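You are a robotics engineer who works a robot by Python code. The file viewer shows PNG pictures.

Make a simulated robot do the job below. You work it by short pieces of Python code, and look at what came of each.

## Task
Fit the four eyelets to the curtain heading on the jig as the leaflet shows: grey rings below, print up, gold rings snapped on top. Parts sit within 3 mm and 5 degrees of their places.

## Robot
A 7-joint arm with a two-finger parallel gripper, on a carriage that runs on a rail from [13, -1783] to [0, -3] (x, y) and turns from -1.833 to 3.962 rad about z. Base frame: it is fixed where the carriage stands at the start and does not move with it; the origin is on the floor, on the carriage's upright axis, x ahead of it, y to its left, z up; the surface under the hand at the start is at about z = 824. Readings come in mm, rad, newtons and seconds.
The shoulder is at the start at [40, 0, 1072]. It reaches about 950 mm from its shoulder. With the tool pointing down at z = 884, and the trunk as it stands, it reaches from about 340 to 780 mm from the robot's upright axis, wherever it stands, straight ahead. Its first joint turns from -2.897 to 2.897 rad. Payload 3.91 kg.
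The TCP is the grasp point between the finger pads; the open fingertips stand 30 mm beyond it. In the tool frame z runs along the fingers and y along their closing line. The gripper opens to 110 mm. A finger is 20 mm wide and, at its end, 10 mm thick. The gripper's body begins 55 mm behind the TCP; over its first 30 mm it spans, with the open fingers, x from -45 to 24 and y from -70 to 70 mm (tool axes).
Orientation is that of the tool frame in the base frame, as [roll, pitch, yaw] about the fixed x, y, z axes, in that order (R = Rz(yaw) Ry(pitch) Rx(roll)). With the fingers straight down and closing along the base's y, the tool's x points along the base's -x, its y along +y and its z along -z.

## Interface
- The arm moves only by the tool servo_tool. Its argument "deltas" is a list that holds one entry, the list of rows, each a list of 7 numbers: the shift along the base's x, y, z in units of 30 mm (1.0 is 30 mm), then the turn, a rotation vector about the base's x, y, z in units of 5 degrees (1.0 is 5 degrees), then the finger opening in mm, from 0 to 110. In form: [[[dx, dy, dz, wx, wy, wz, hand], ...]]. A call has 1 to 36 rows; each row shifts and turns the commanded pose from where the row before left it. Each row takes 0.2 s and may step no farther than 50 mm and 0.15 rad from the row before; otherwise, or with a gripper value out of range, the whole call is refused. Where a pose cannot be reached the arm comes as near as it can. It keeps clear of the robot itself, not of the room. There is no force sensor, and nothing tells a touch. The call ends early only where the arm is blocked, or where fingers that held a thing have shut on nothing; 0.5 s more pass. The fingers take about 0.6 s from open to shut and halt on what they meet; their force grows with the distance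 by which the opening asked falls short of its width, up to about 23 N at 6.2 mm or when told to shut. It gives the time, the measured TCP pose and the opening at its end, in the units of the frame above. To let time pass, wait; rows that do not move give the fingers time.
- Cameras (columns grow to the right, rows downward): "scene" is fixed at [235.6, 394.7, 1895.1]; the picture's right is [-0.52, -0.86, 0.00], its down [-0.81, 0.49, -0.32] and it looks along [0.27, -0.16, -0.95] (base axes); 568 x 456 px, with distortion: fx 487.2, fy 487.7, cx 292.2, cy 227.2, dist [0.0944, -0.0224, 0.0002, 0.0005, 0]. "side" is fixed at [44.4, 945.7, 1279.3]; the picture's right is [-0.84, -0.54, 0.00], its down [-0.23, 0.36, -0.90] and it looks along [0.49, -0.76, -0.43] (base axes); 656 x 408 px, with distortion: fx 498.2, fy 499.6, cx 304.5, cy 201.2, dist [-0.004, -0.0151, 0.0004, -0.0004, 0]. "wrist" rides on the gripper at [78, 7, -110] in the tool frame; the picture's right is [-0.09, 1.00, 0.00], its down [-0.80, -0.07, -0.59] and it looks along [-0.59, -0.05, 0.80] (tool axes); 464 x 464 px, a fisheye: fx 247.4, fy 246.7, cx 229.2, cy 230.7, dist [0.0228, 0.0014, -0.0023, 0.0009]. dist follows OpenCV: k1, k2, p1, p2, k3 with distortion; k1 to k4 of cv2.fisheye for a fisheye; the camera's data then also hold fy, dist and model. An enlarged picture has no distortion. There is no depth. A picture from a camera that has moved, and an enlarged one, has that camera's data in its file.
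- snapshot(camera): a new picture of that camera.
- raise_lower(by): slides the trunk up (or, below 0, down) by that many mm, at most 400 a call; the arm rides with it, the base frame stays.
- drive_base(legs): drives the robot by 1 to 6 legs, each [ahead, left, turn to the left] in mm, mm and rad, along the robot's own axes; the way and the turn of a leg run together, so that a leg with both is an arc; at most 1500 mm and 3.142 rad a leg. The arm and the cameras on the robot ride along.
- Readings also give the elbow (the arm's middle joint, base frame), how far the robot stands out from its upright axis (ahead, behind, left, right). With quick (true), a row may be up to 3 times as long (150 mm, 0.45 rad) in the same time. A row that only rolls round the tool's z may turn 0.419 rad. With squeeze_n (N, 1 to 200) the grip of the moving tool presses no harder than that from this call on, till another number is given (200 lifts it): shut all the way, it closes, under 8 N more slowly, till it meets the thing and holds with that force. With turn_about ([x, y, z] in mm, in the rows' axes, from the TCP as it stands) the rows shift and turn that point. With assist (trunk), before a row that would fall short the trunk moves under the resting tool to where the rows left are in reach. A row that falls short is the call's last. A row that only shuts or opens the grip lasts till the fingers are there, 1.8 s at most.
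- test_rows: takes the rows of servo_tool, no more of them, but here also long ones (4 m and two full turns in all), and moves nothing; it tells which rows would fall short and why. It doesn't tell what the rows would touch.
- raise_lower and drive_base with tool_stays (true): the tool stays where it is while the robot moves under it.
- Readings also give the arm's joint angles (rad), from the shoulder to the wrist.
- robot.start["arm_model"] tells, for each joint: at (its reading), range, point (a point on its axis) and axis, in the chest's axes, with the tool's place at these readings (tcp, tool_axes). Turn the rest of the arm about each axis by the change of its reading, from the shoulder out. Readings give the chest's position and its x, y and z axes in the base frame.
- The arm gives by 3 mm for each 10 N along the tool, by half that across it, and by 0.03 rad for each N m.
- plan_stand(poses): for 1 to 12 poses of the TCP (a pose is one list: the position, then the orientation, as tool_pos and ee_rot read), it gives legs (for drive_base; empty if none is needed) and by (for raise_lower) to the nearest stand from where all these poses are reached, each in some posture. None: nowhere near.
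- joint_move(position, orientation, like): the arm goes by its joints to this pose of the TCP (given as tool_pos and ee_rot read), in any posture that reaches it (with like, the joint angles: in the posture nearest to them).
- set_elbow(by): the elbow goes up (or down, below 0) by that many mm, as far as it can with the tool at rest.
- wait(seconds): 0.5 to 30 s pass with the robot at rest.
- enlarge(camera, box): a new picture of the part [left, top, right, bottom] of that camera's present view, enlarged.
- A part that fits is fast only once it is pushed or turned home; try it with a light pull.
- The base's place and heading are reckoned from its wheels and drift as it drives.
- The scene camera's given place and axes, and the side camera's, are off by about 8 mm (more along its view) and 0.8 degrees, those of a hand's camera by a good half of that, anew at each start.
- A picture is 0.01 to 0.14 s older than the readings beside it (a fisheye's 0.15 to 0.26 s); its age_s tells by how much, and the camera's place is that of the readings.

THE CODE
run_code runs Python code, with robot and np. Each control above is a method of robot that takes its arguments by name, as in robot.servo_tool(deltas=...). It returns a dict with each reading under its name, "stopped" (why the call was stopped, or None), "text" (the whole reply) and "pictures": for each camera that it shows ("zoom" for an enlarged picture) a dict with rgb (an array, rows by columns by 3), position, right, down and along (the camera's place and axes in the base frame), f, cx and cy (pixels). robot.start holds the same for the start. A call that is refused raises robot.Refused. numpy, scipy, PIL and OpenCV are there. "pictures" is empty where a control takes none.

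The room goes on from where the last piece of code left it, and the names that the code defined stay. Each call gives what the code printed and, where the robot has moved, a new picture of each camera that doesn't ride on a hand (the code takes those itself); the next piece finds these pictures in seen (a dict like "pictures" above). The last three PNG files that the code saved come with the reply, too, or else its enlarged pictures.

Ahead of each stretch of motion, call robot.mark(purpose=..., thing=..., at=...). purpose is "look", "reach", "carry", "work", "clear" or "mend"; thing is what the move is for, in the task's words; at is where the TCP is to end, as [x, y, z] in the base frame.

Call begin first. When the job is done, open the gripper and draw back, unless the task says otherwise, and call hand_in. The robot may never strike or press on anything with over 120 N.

Request:
begin()

```text
The code runs in /workdir/runs/start0.
t: 0.0
tool_pos: [485.9, -73.8, 1161.7]
ee_rot: [3.141, 0.001, -3.14]
finger_gap: 109.8
joint angles: [0.201, 0.161, 0.042, 1.724, -0.007, 1.257, -0.159]
elbow: [134.7, -20.5, 1439.0]
trunk travel left (down, up): [-517.0, 73.0]
robot x, y, heading: [-3.7, 1.4, -0.006]
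stands out: [531.0, 209.0, 245.0, 1994.0]
chest position: [-0.0, -1.1, 1072.3]
chest axes: [[1.0, 0.0, 0.0], [0.0, 1.0, 0.0], [0.0, 0.0, 1.0]]
at 0 s; pictures: scene, side
```

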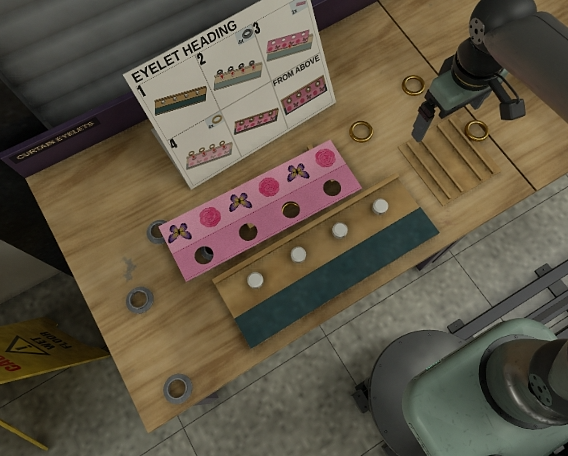

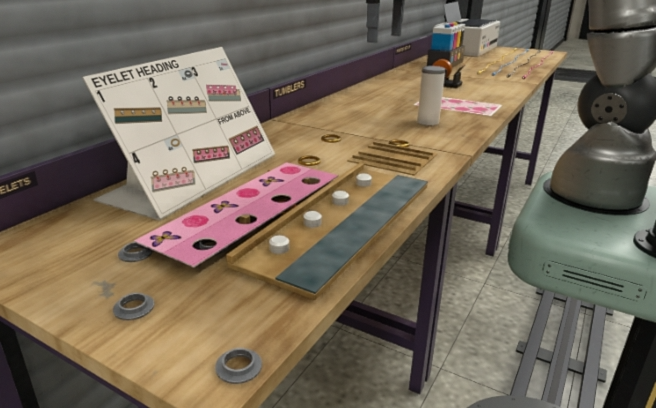

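```python
from PIL import Image
print(robot.start.keys())
def sv(p,n):
    Image.fromarray(np.asarray(p['rgb']).astype(np.uint8)).save(n)
r=robot.enlarge(camera='scene',box=[115,0,345,195]); 
print(r['text']); print({k:v for k,v in r['pictures']['zoom'].items() if k!='rgb'}, r['pictures']['zoom']['rgb'].shape)
sv(r['pictures']['zoom'],'a.png')
r=robot.enlarge(camera='side',box=[75,35,285,225]); sv(r['pictures']['zoom'],'b.png')
r=robot.snapshot(camera='wrist'); sv(r['pictures']['wrist'],'c.png')
print({k:v for k,v in r['pictures']['wrist'].items() if k!='rgb'})
print(robot.start['arm_model'])
```

```text
dict_keys(['stopped', 'text', 't', 'tool_pos', 'ee_rot', 'finger_gap', 'joint angles', 'elbow', 'trunk travel left (down, up)', 'robot x, y, heading', 'stands out', 'chest position', 'chest axes', 'pictures', 'arm_model'])
2.38 times; it has an f, cx and cy of its own
{'position': array([ 235.6,  394.7, 1895.1]), 'right': array([-0.5175, -0.8557,  0.    ]), 'down': array([-0.8115,  0.4908, -0.3172]), 'along': array([ 0.2714, -0.1641, -0.9484]), 'f': 1157.1, 'cx': 429.2, 'cy': 528.6, 'age_s': 0.03} (453, 568, 3)
{'position': array([ 408.2,  -68.6, 1270.1]), 'right': array([8.840e-02, 9.961e-01, 9.000e-04]), 'down': array([ 0.8007, -0.0715,  0.5947]), 'along': array([ 0.5924, -0.0519, -0.804 ]), 'f': 247.4, 'cx': 229.2, 'cy': 230.7, 'fy': 246.7, 'dist': array([ 0.0228,  0.0014, -0.0023,  0.0009]), 'model': 'fisheye', 'age_s': 0.168}
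{'at': [0.20054, 0.16074, 0.04136, 1.72369, -0.00681, 1.25699, -0.15882], 'range': [[-2.86234, 2.86234], [-1.46608, 2.05949], [-2.56563, 2.56563], [0.03491, 2.56563], [-2.86234, 2.86234], [-2.00713, 2.00713], [-3.00197, 3.00197]], 'point': [[40.0, 0.0, -160.0], [40.0, 0.0, 0.0], [57.9, -3.6, 112.5], [136.4, -18.0, 369.1], [256.1, -37.3, 369.5], [486.1, -73.9, 294.0], [486.2, -73.9, 224.0]], 'axis': [[0.0, 0.0, -1.0], [0.1992, 0.98, 0.0], [0.1568, -0.0319, 0.9871], [0.1591, 0.9872, 0.0066], [0.9395, -0.1494, -0.3083], [0.1571, 0.9876, 0.0002], [0.0004, 0.0002, -1.0]], 'slides': [False, False, False, False, False, False, False], 'tcp': [486.2, -73.8, 89.0], 'tool_axes': [[-1.0, -0.001, -0.0004], [-0.001, 1.0, 0.0002], [0.0004, 0.0002, -1.0]]}
at 0 s; pictures: a.png, b.png, c.png
```

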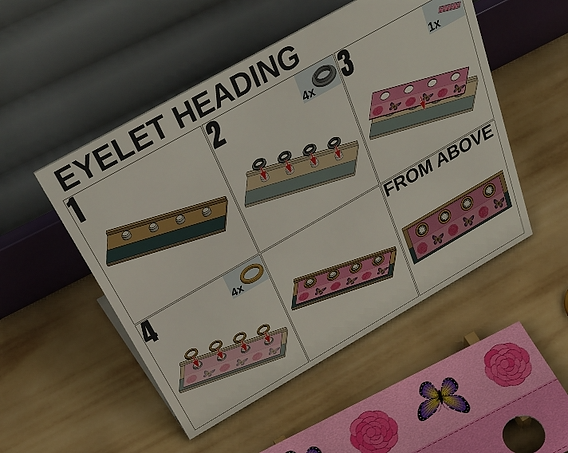

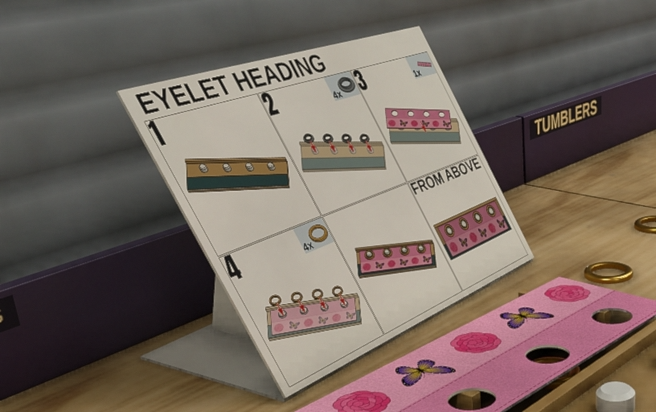

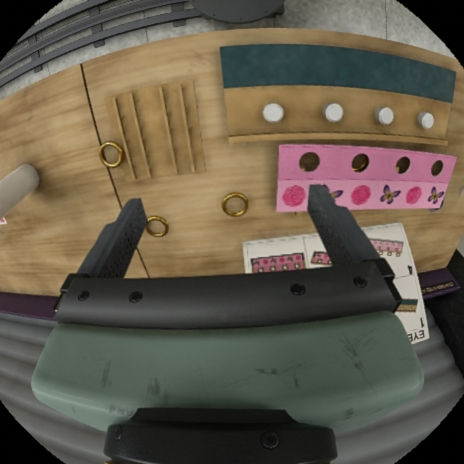

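```python
def enl(cam,box,n,scale=2):
    r=robot.enlarge(camera=cam,box=box); p=r['pictures']['zoom']
    im=Image.fromarray(p['rgb']); 
    if scale!=1: im=im.resize((im.width*scale,im.height*scale),Image.LANCZOS)
    if n: im.save(n)
    return p
enl('scene',[195,20,285,92],'a.png')
enl('scene',[250,0,345,76],'b.png')
enl('scene',[225,62,340,150],'c.png')
```

```text
at 0 s; pictures: a.png, b.png, c.png
```

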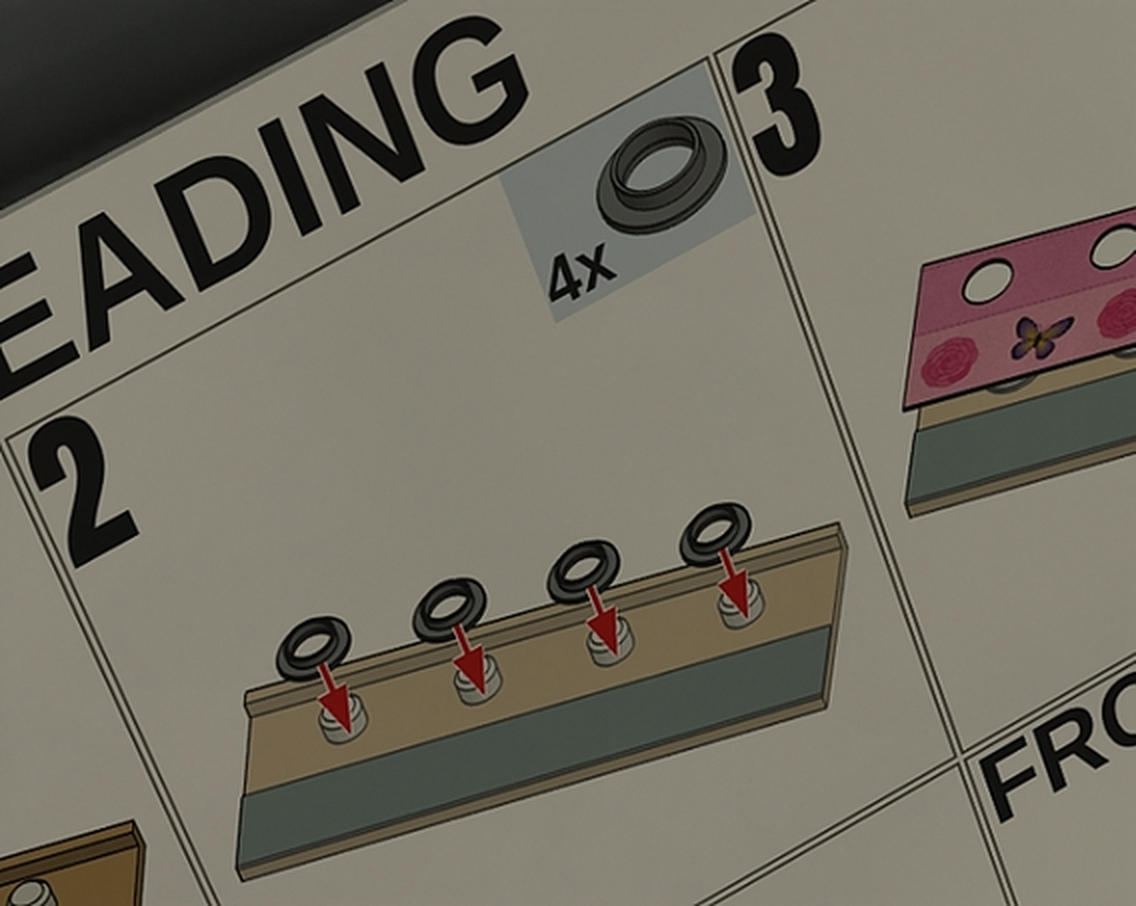

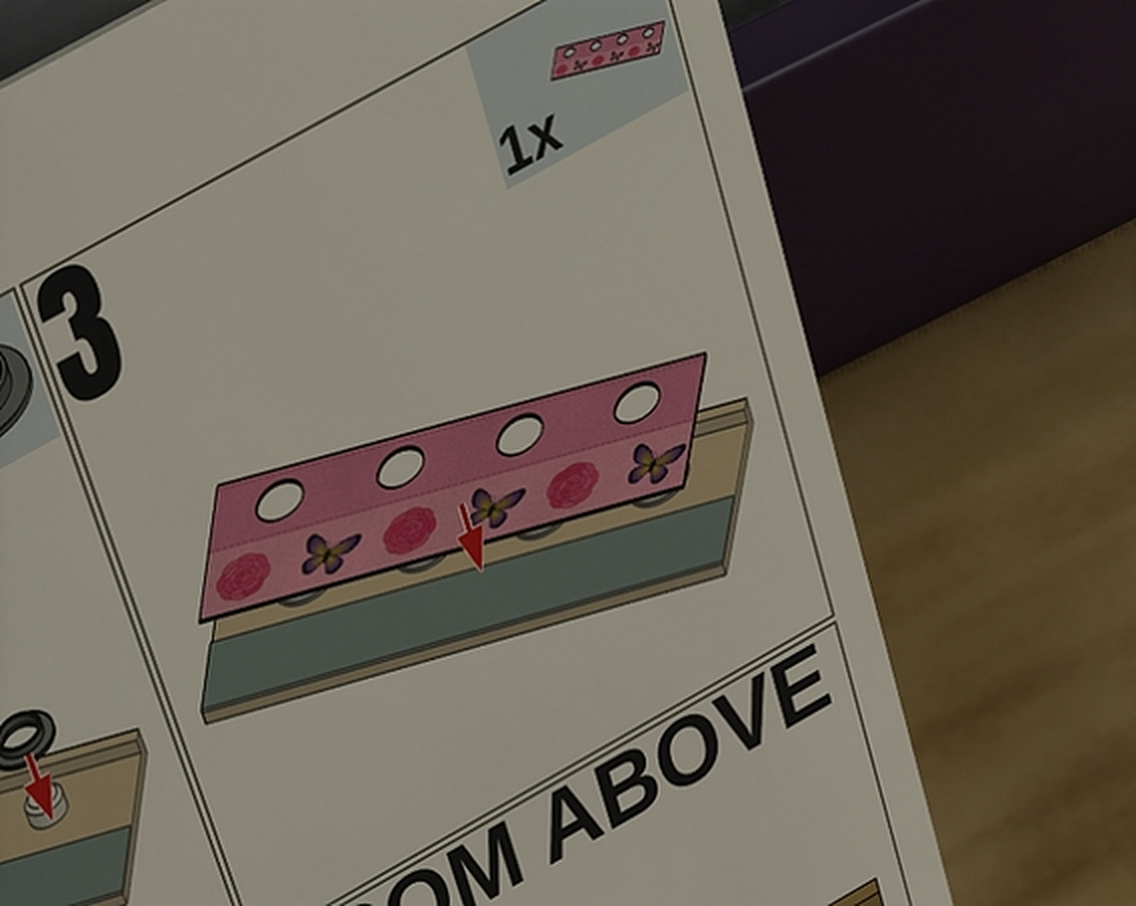

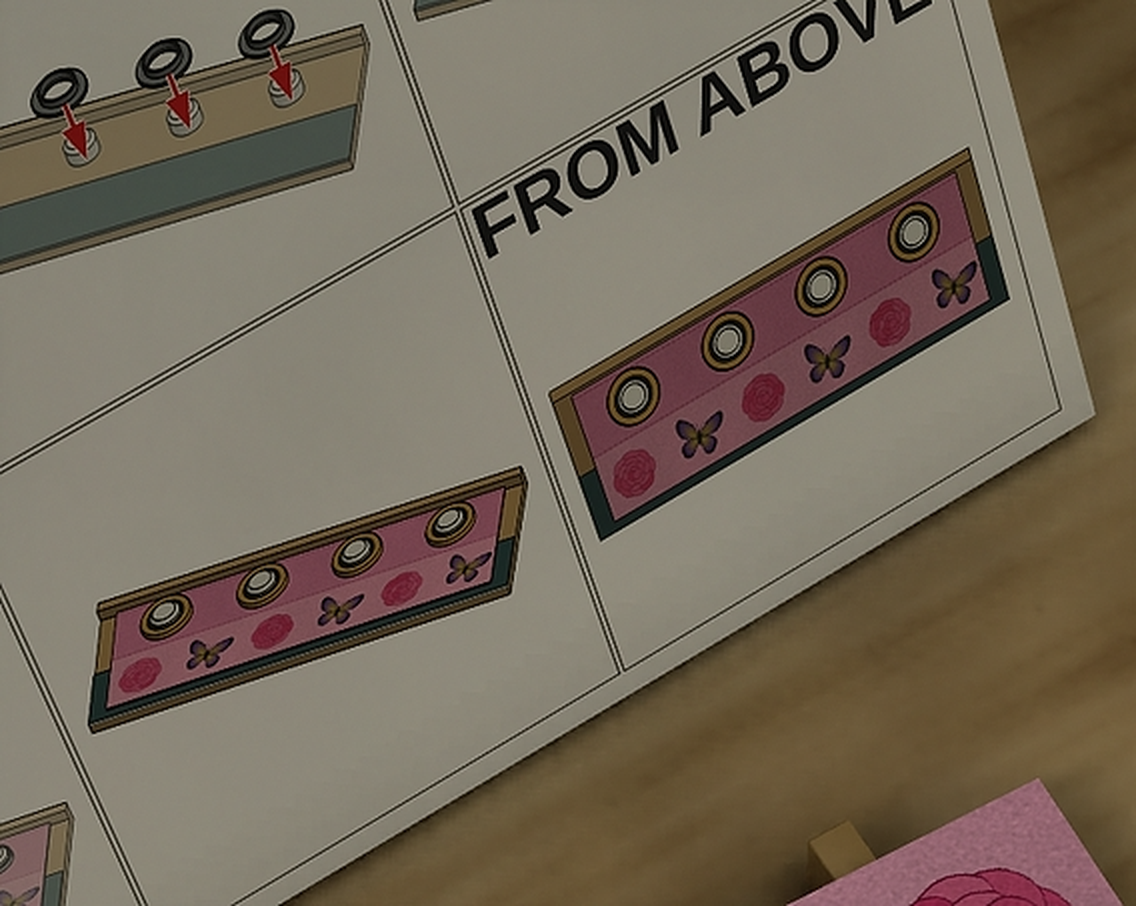

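```python
enl('scene',[115,190,285,330],'a.png')
enl('scene',[240,110,420,260],'b.png')
enl('scene',[370,60,520,215],'c.png')
```

```text
at 0 s; pictures: a.png, b.png, c.png
```

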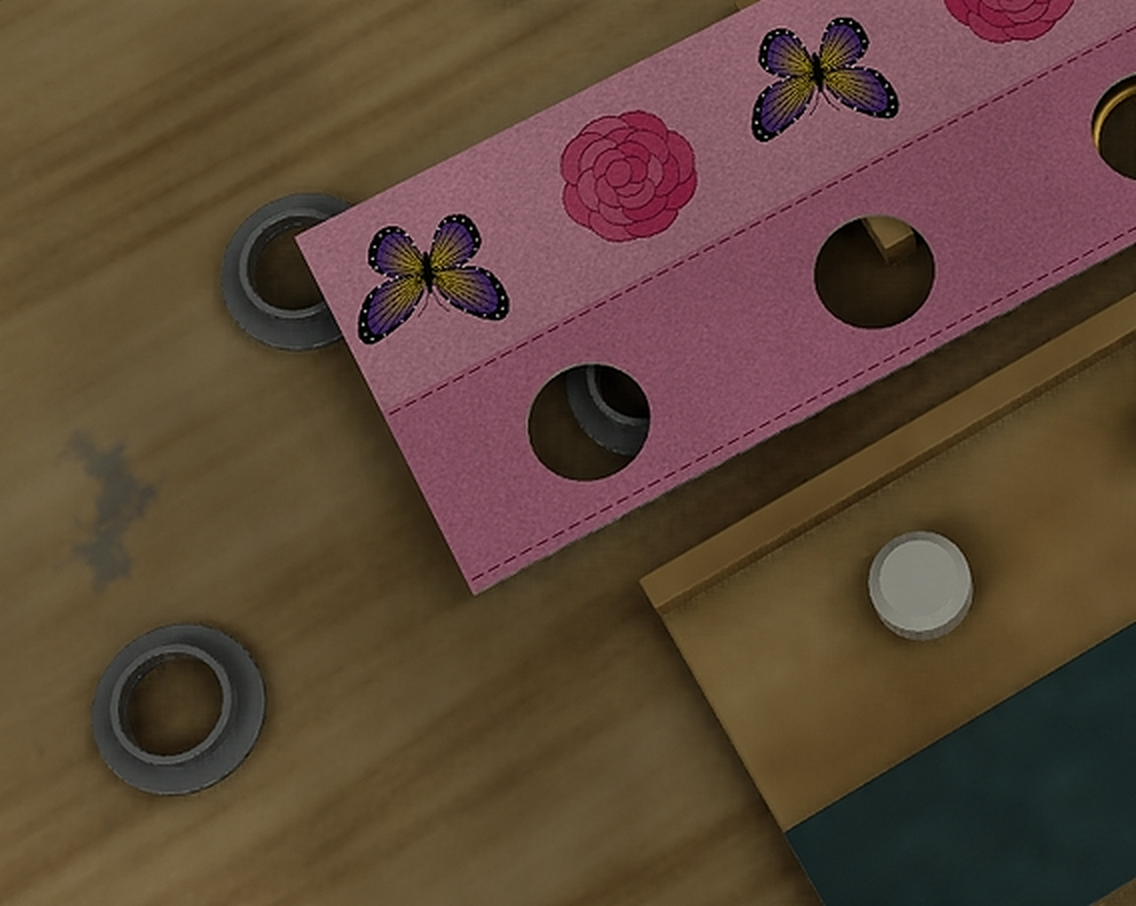

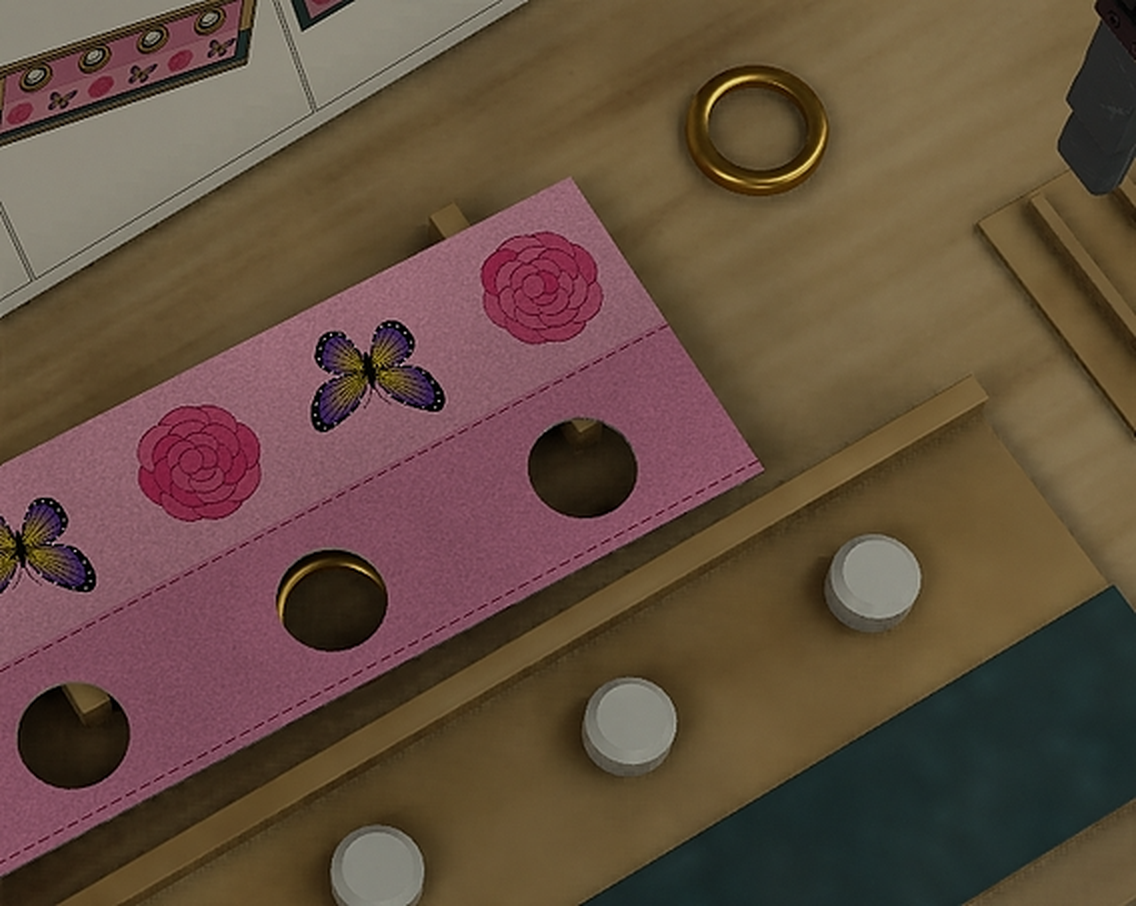

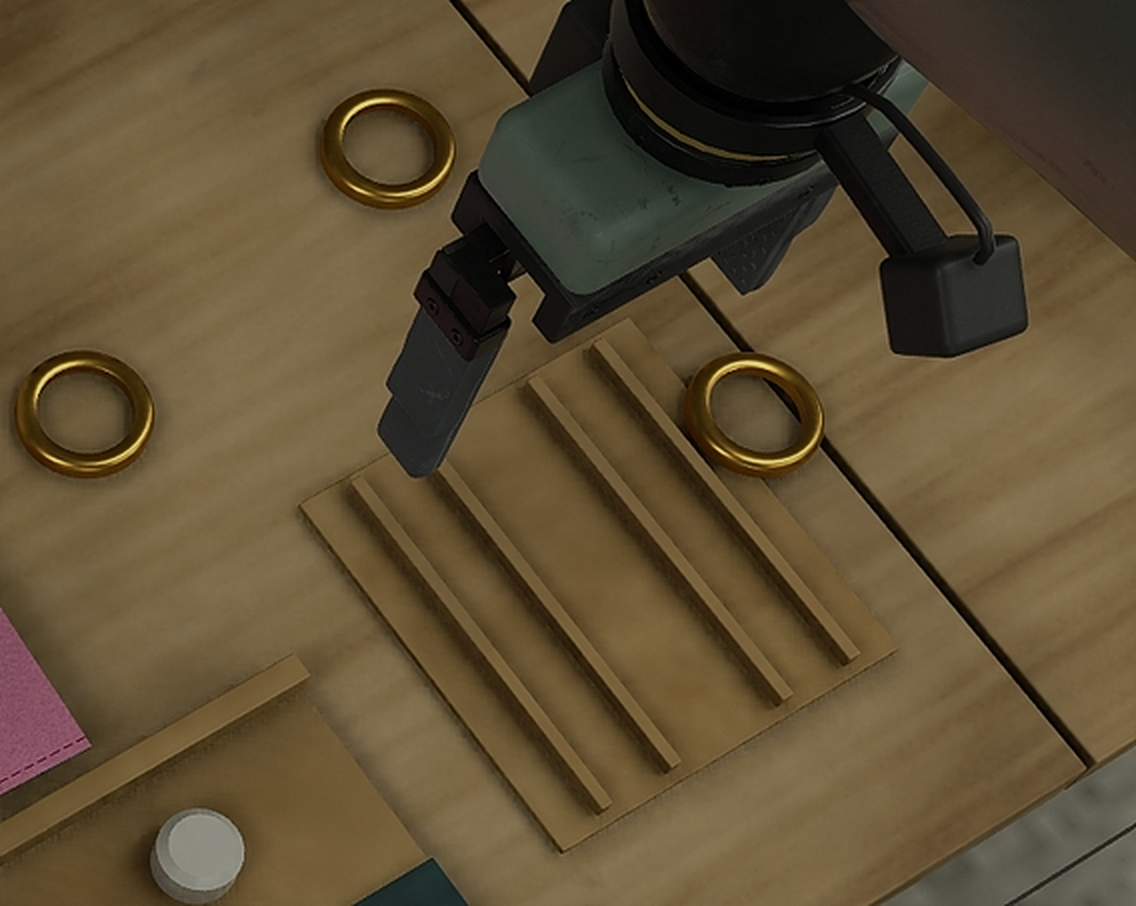

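```python
enl('side',[95,205,305,335],'a.png')
enl('side',[240,120,450,250],'b.png')
enl('side',[185,330,295,398],'c.png')
```

```text
at 0 s; pictures: a.png, b.png, c.png
```

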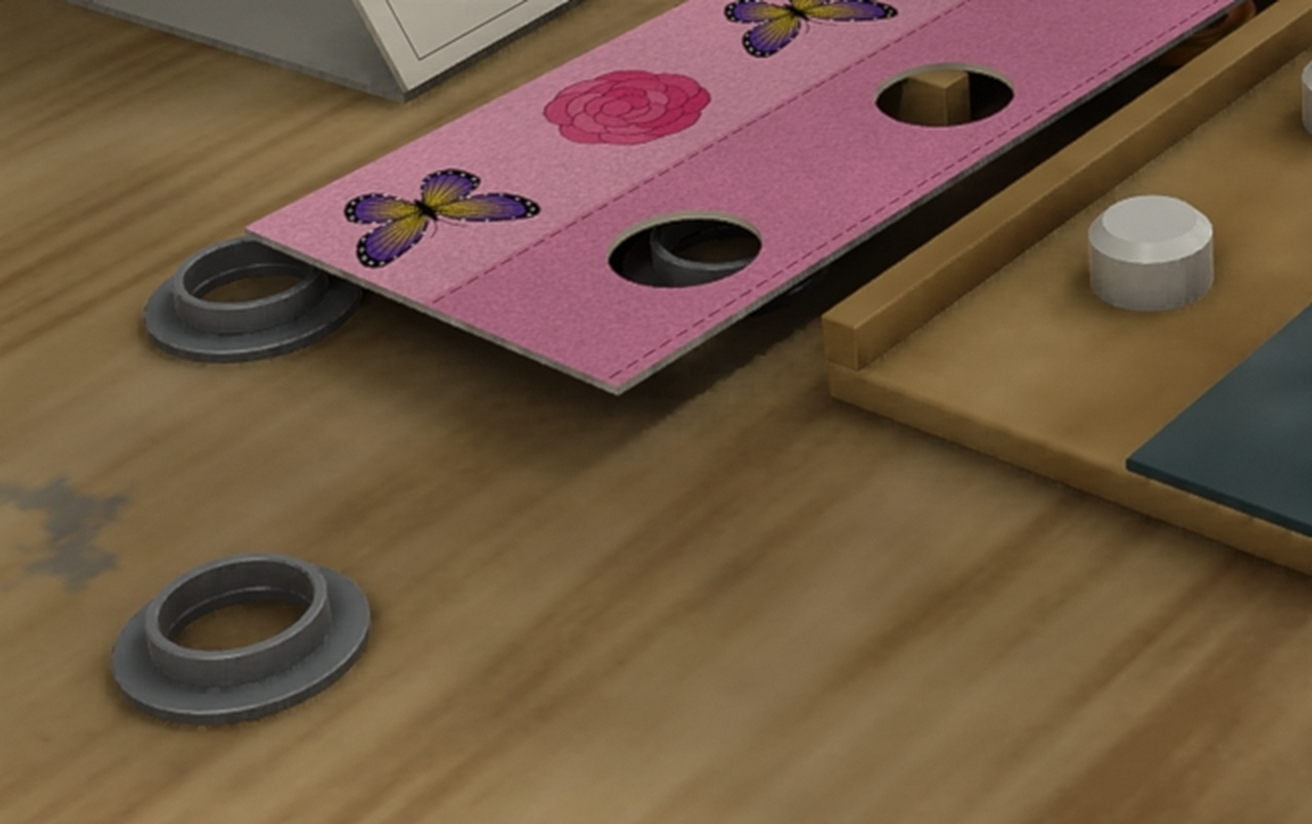

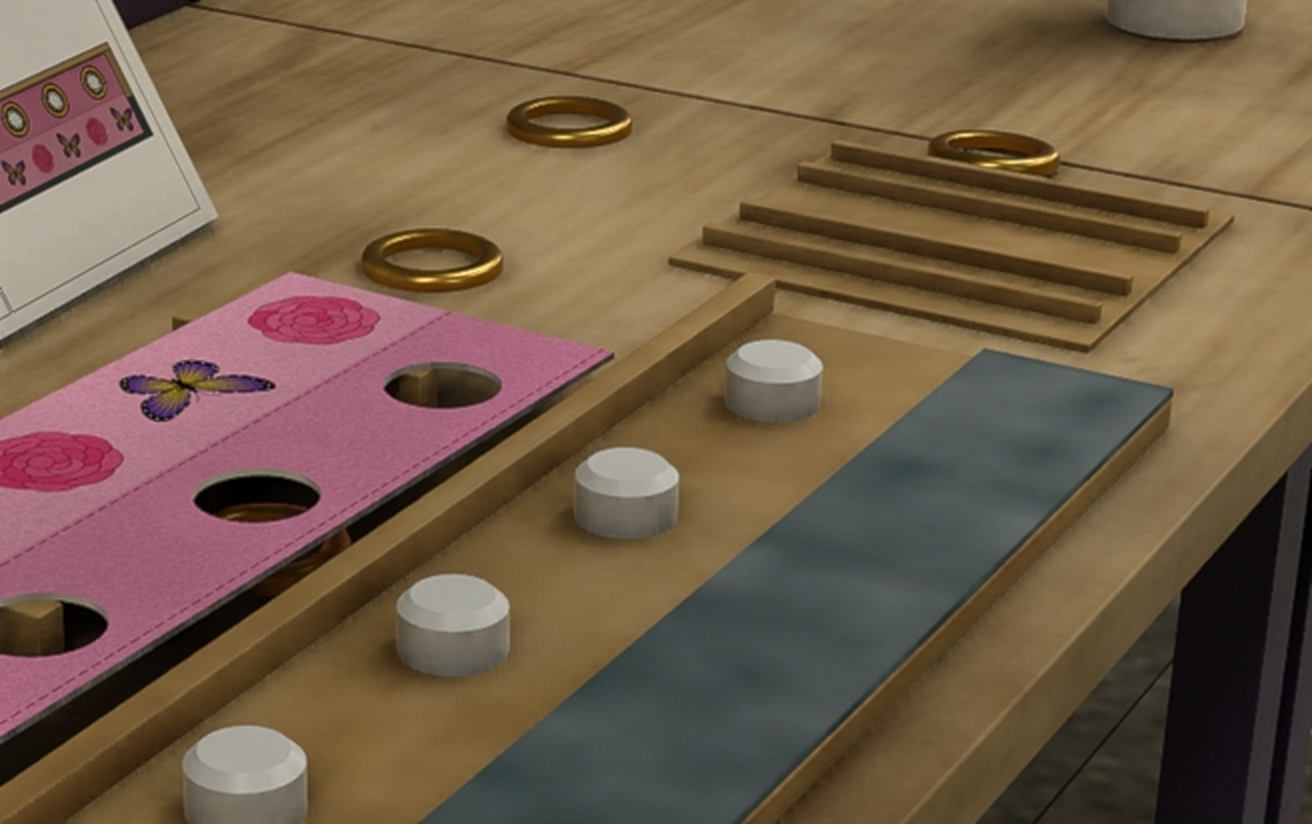

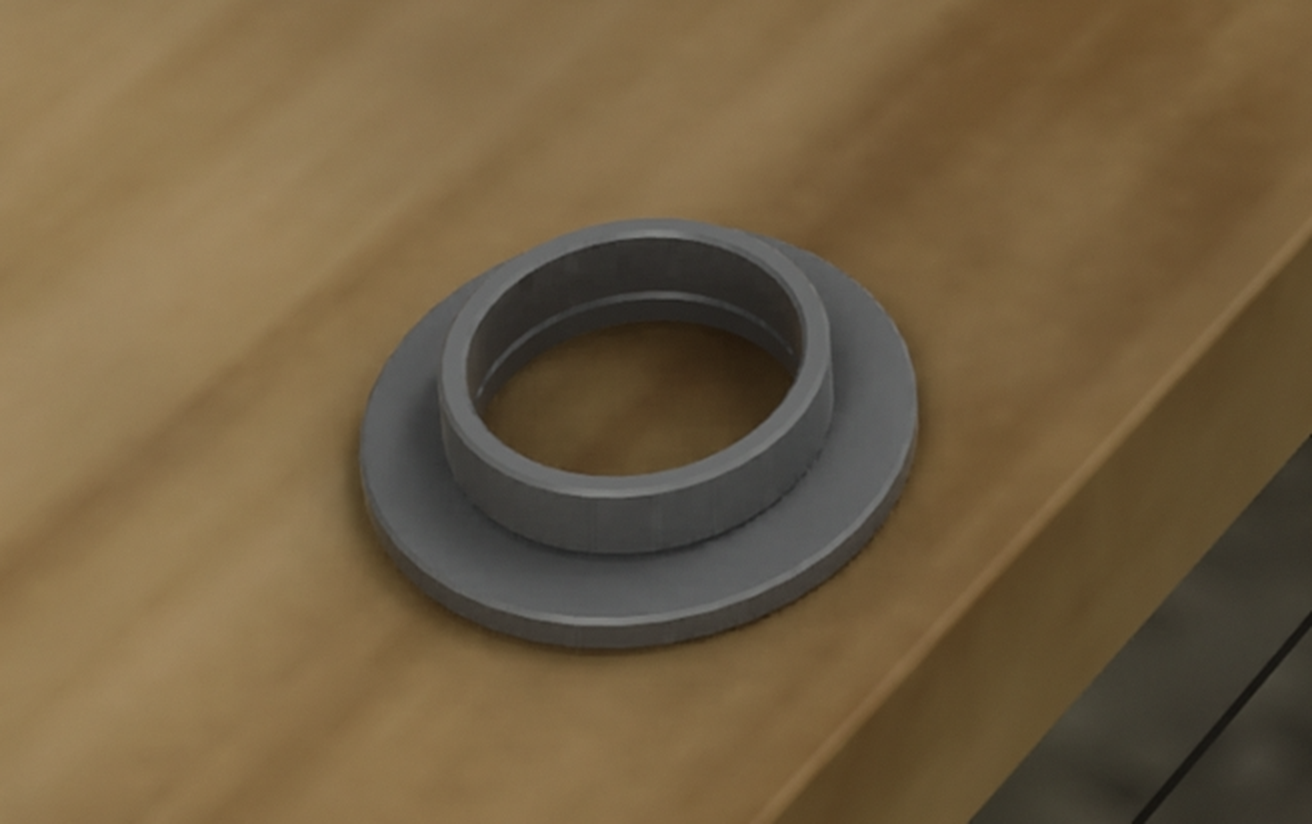

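```python
W0a=enl('wrist',[210,30,350,170],'a.png')
W0b=enl('wrist',[330,60,464,220],'b.png')
W0c=enl('wrist',[85,70,265,250],'c.png')
for p in (W0a,W0b,W0c): print({k:v for k,v in p.items() if k!='rgb'},p['rgb'].shape)
```

```text
{'position': array([ 408.2,  -68.6, 1270.1]), 'right': array([8.840e-02, 9.961e-01, 9.000e-04]), 'down': array([ 0.8007, -0.0715,  0.5947]), 'along': array([ 0.5924, -0.0519, -0.804 ]), 'f': 515.8, 'cx': 79.1, 'cy': 593.3, 'age_s': 0.168} (464, 464, 3)
{'position': array([ 408.2,  -68.6, 1270.1]), 'right': array([8.840e-02, 9.961e-01, 9.000e-04]), 'down': array([ 0.8007, -0.0715,  0.5947]), 'along': array([ 0.5924, -0.0519, -0.804 ]), 'f': 221.1, 'cx': -10.4, 'cy': 473.9, 'age_s': 0.168} (464, 464, 3)
{'position': array([ 408.2,  -68.6, 1270.1]), 'right': array([8.840e-02, 9.961e-01, 9.000e-04]), 'down': array([ 0.8007, -0.0715,  0.5947]), 'along': array([ 0.5924, -0.0519, -0.804 ]), 'f': 487.0, 'cx': 379.2, 'cy': 421.1, 'age_s': 0.168} (464, 464, 3)
at 0 s; pictures: a.png, b.png, c.png
```

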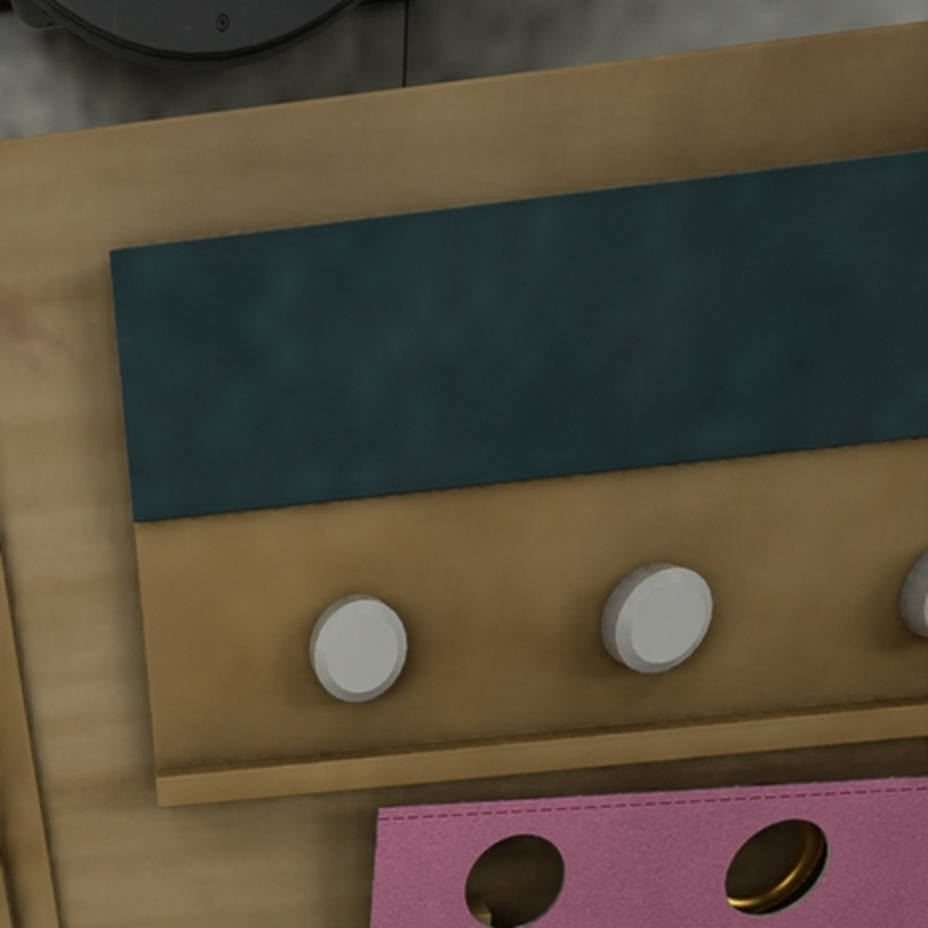

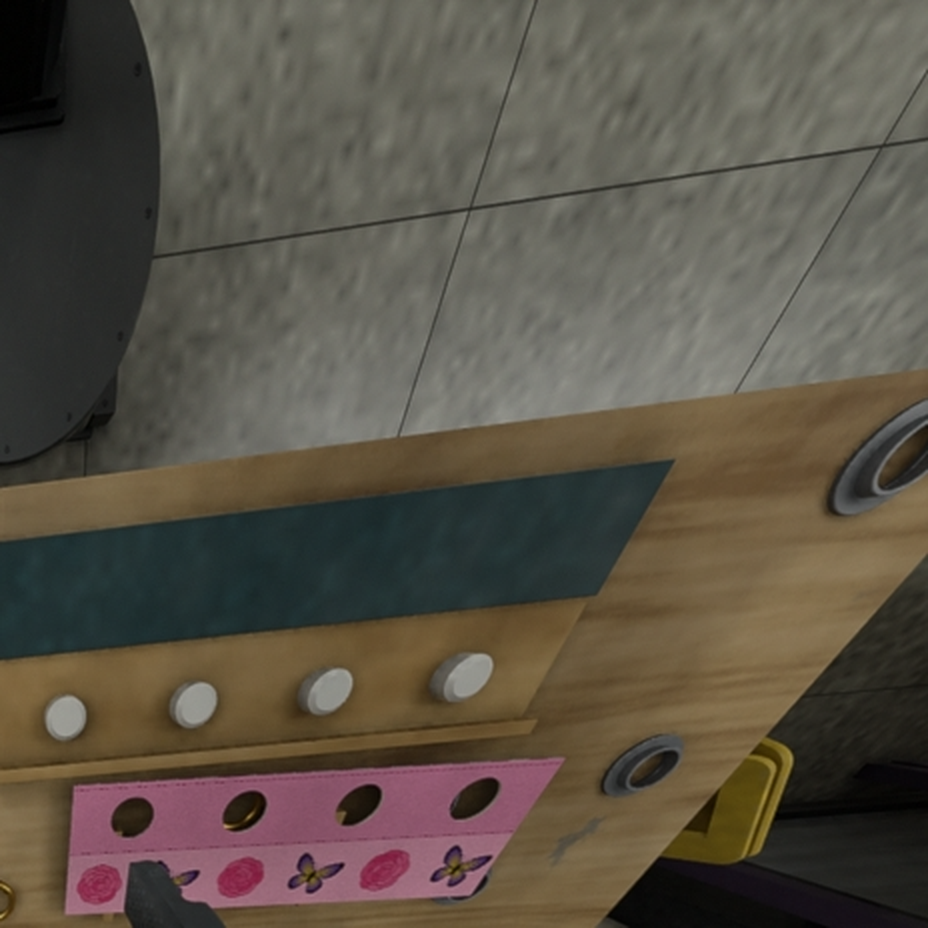

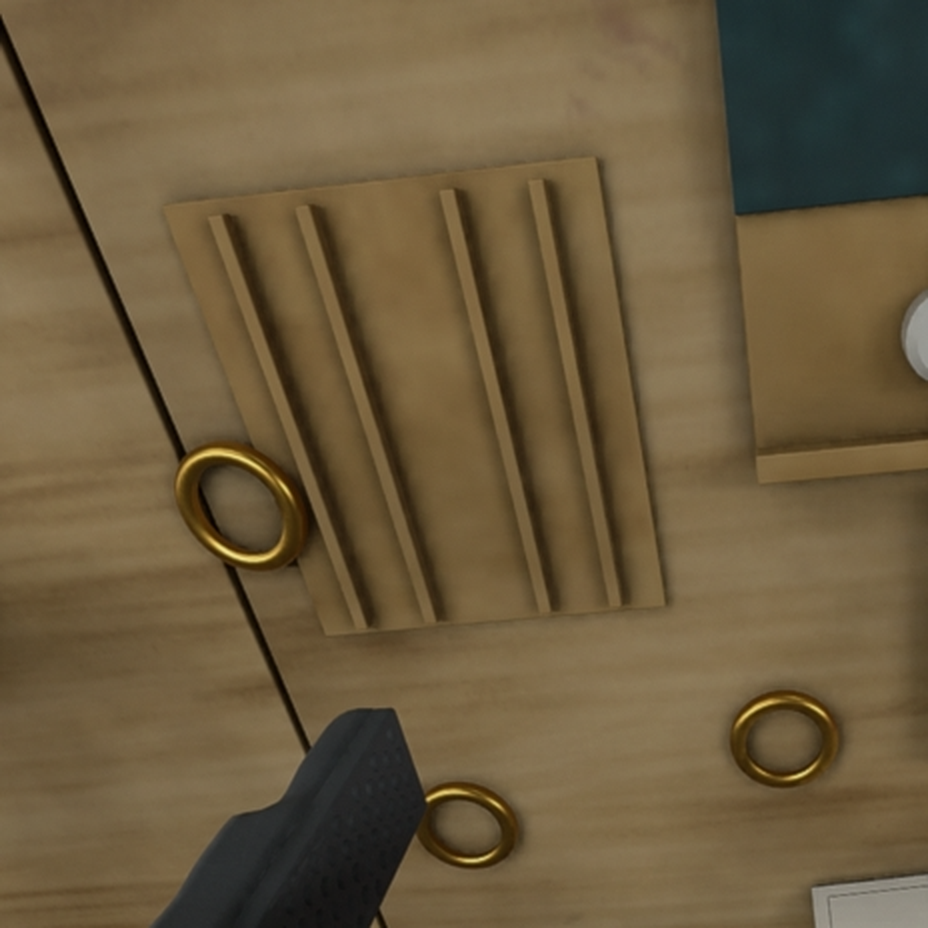

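```python
import cv2
from scipy.spatial.transform import Rotation as Rot
from scipy.optimize import least_squares
S1=enl('scene',[115,190,285,330],None); S2=enl('scene',[240,110,420,260],None); S3=enl('scene',[370,60,520,215],None)
D1=enl('side',[95,205,305,335],None); D2=enl('side',[240,120,450,250],None); D3=enl('side',[185,330,295,398],None)
def camR(p):
    R=np.array([p['right'],p['down'],p['along']]).T
    u,s,vt=np.linalg.svd(R); return u@vt
def nrm(p,u,v,s=2):
    u=(u+.5)/s-.5; v=(v+.5)/s-.5
    return np.array([(u-p['cx'])/p['f'],(v-p['cy'])/p['f'],1.])
obs=[]
def add(cam,p,d):
    for k,(u,v) in d.items(): obs.append((cam,k,nrm(p,u,v),p['f']*2))
add('scene',S1,dict(HA=(295,237),HB=(475,595),FL=(639,579),P1=(920,580),TL=(785,832),h1=(589,422),h2=(874,272),G2=(171,704)))
add('scene',S2,dict(HC=(571,177),HD=(765,469),FR=(973,375),P4=(879,574),P3=(632,718),P2=(378,867),TR=(1115,585),O1=(758,129),h3=(332,600),h4=(582,468)))
add('scene',S3,dict(O2=(388,148),O3=(754,414),R1=(299,503),R2=(563,850),R3=(897,649)))
add('side',D1,dict(HA=(246,230),HB=(618,388),FL=(823,315),P1=(1152,219),TL=(1127,461),h1=(685,250),h2=(945,95),G2=(238,606)))
add('side',D2,dict(HC=(291,271),HD=(613,354),P4=(775,354),P3=(627,464),P2=(453,594),TR=(984,349),TR2=(1172,389),O1=(432,259),O2=(569,121),O3=(994,153),R1=(669,259),R2=(1087,345),R3=(1234,215),h3=(257,496),h4=(443,385)))
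add('wrist',W0a,dict(TR2=(110,251),TR=(134,521),FR=(159,806),HD=(379,808),P4=(361,649),P3=(663,616),h4=(515,881),h3=(777,866)))
add('wrist',W0b,dict(TL=(598,595),FL=(529,733),HB=(565,758),HC=(66,914),P1=(468,676),P2=(330,691),h1=(475,798),h2=(359,804),G2=(652,766)))
add('wrist',W0c,dict(O1=(785,738),O2=(467,824),O3=(241,506),R1=(665,605),R2=(597,157),R3=(164,206)))
cams={'scene':S1,'side':D1,'wrist':W0a}
names=sorted({o[1] for o in obs})
def tri(k,C):
    A=np.zeros((3,3));b=np.zeros(3)
    for cam,kk,n,f in obs:
        if kk==k:
            R,t=C[cam]; d=R@n; d/=np.linalg.norm(d); M=np.eye(3)-np.outer(d,d); A+=M;b+=M@t
    return np.linalg.solve(A,b)
C0={c:(camR(p),p['position']) for c,p in cams.items()}
X0=np.array([tri(k,C0) for k in names])
def unpack(x):
    C={}
    for i,c in enumerate(cams):
        d=x[6*i:6*i+6]; R,t=C0[c]; C[c]=(R@Rot.from_rotvec(d[3:]).as_matrix(), t+R@d[:3])
    return C,dict(zip(names,x[18:].reshape(-1,3)))
def res(x):
    C,X=unpack(x); r=[]
    for cam,k,n,f in obs:
        R,t=C[cam]; q=R.T@(X[k]-t); r+=list((q[:2]/q[2]-n[:2])*f/1.5)
    for i,c in enumerate(cams):
        s=.55 if c=='wrist' else 1
        r+=list(x[6*i:6*i+6]/(s*np.array([5,5,8,.008,.008,.008])))
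    for grp in (['HA','HB','HC','HD','h1','h2','h3','h4'],['P1','P2','P3','P4'],['FL','FR'],['TL','TR','TR2'],['R1','R2','R3'],['O1','O2']):
        z=np.array([X[k][2] for k in grp]); r+=list((z-z.mean())/.2)
    return np.array(r)
sol=least_squares(res,np.r_[np.zeros(18),X0.ravel()],x_scale='jac')
C,X=unpack(sol.x); np.set_printoptions(precision=3,suppress=True,linewidth=150)
print(sol.cost,sol.x[:18].reshape(3,6))
for k,x0 in zip(names,X0): print(k,X[k].round(1),x0.round(1))
print([(o[0],o[1],e.round(1)) for o,e in zip(obs,sol.fun[:2*len(obs)].reshape(-1,2)) if abs(e).max()>1])
Image.new('RGB',(8,8)).save('a.png')
```

```text
22.221896380268735 [[ 0.779 -3.375  3.448  0.004  0.003 -0.001]
 [ 1.554  5.272  0.691 -0.003  0.003  0.005]
 [ 0.5    0.804 -3.376 -0.     0.002  0.001]]
FL [530.4 417.8 839.7] [530.6 420.  841.1]
FR [532.4 -78.  839.7] [535.8 -79.6 819. ]
G2 [578.5 574.4 825.2] [578.1 576.7 825.4]
HA [702.6 463.8 835.7] [694.  471.9 848.7]
HB [556.  468.5 835.8] [556.4 470.8 837.3]
HC [688.3   8.  835.8] [686.2  12.2 841.5]
HD [542.3  12.7 835.7] [541.5  15.8 840.6]
O1 [675.4 -76.5 816.5] [672.7 -71.6 823. ]
O2 [ 716.  -262.6  816.5] [ 710.5 -252.5  826.9]
O3 [ 528.4 -317.3  818.7] [ 524.7 -303.3  833.2]
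P1 [480.2 336.5 844.2] [480.1 338.  845.5]
P2 [481.1 225.2 844.2] [481.1 226.8 846.4]
P3 [481.  113.7 844.2] [480.9 115.8 847.9]
P4 [481.4   2.4 844.2] [480.8   5.8 850.4]
R1 [ 594.  -129.8  816.2] [ 591.6 -123.8  824.2]
R2 [ 412.4 -130.1  816.3] [ 412.  -123.9  826.2]
R3 [ 412.8 -301.7  816.2] [ 411.7 -289.1  830.2]
TL [432.2 417.5 828.6] [432.5 419.6 831.2]
TR [434.3 -78.5 828.6] [433.9 -73.8 836.4]
TR2 [361.3 -78.5 828.6] [365.5 -78.9 838. ]
h1 [589.5 406.9 835.8] [589.4 409.2 837.2]
h2 [586.  295.5 835.8] [585.7 297.7 837.9]
h3 [582.4 184.2 835.8] [582.1 186.3 838.6]
h4 [579.   72.7 835.8] [578.1  75.4 840.3]
[('side', 'HD', array([-0.1, -1.5])), ('side', 'P3', array([1.2, 0.5])), ('wrist', 'P3', array([1.4, 2. ])), ('wrist', 'TL', array([-1.6, -1.1])), ('wrist', 'HB', array([-0.3, -1.4])), ('wrist', 'P1', array([1.5, 0.7])), ('wrist', 'G2', array([0.4, 1. ]))]
at 0 s; pictures: a.png
```

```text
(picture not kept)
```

```python
enl('scene',[160,105,250,180],'a.png')
enl('side',[245,170,345,232],'b.png')
enl('side',[345,120,445,182],'c.png')
```

```text
at 0 s; pictures: a.png, b.png, c.png
```

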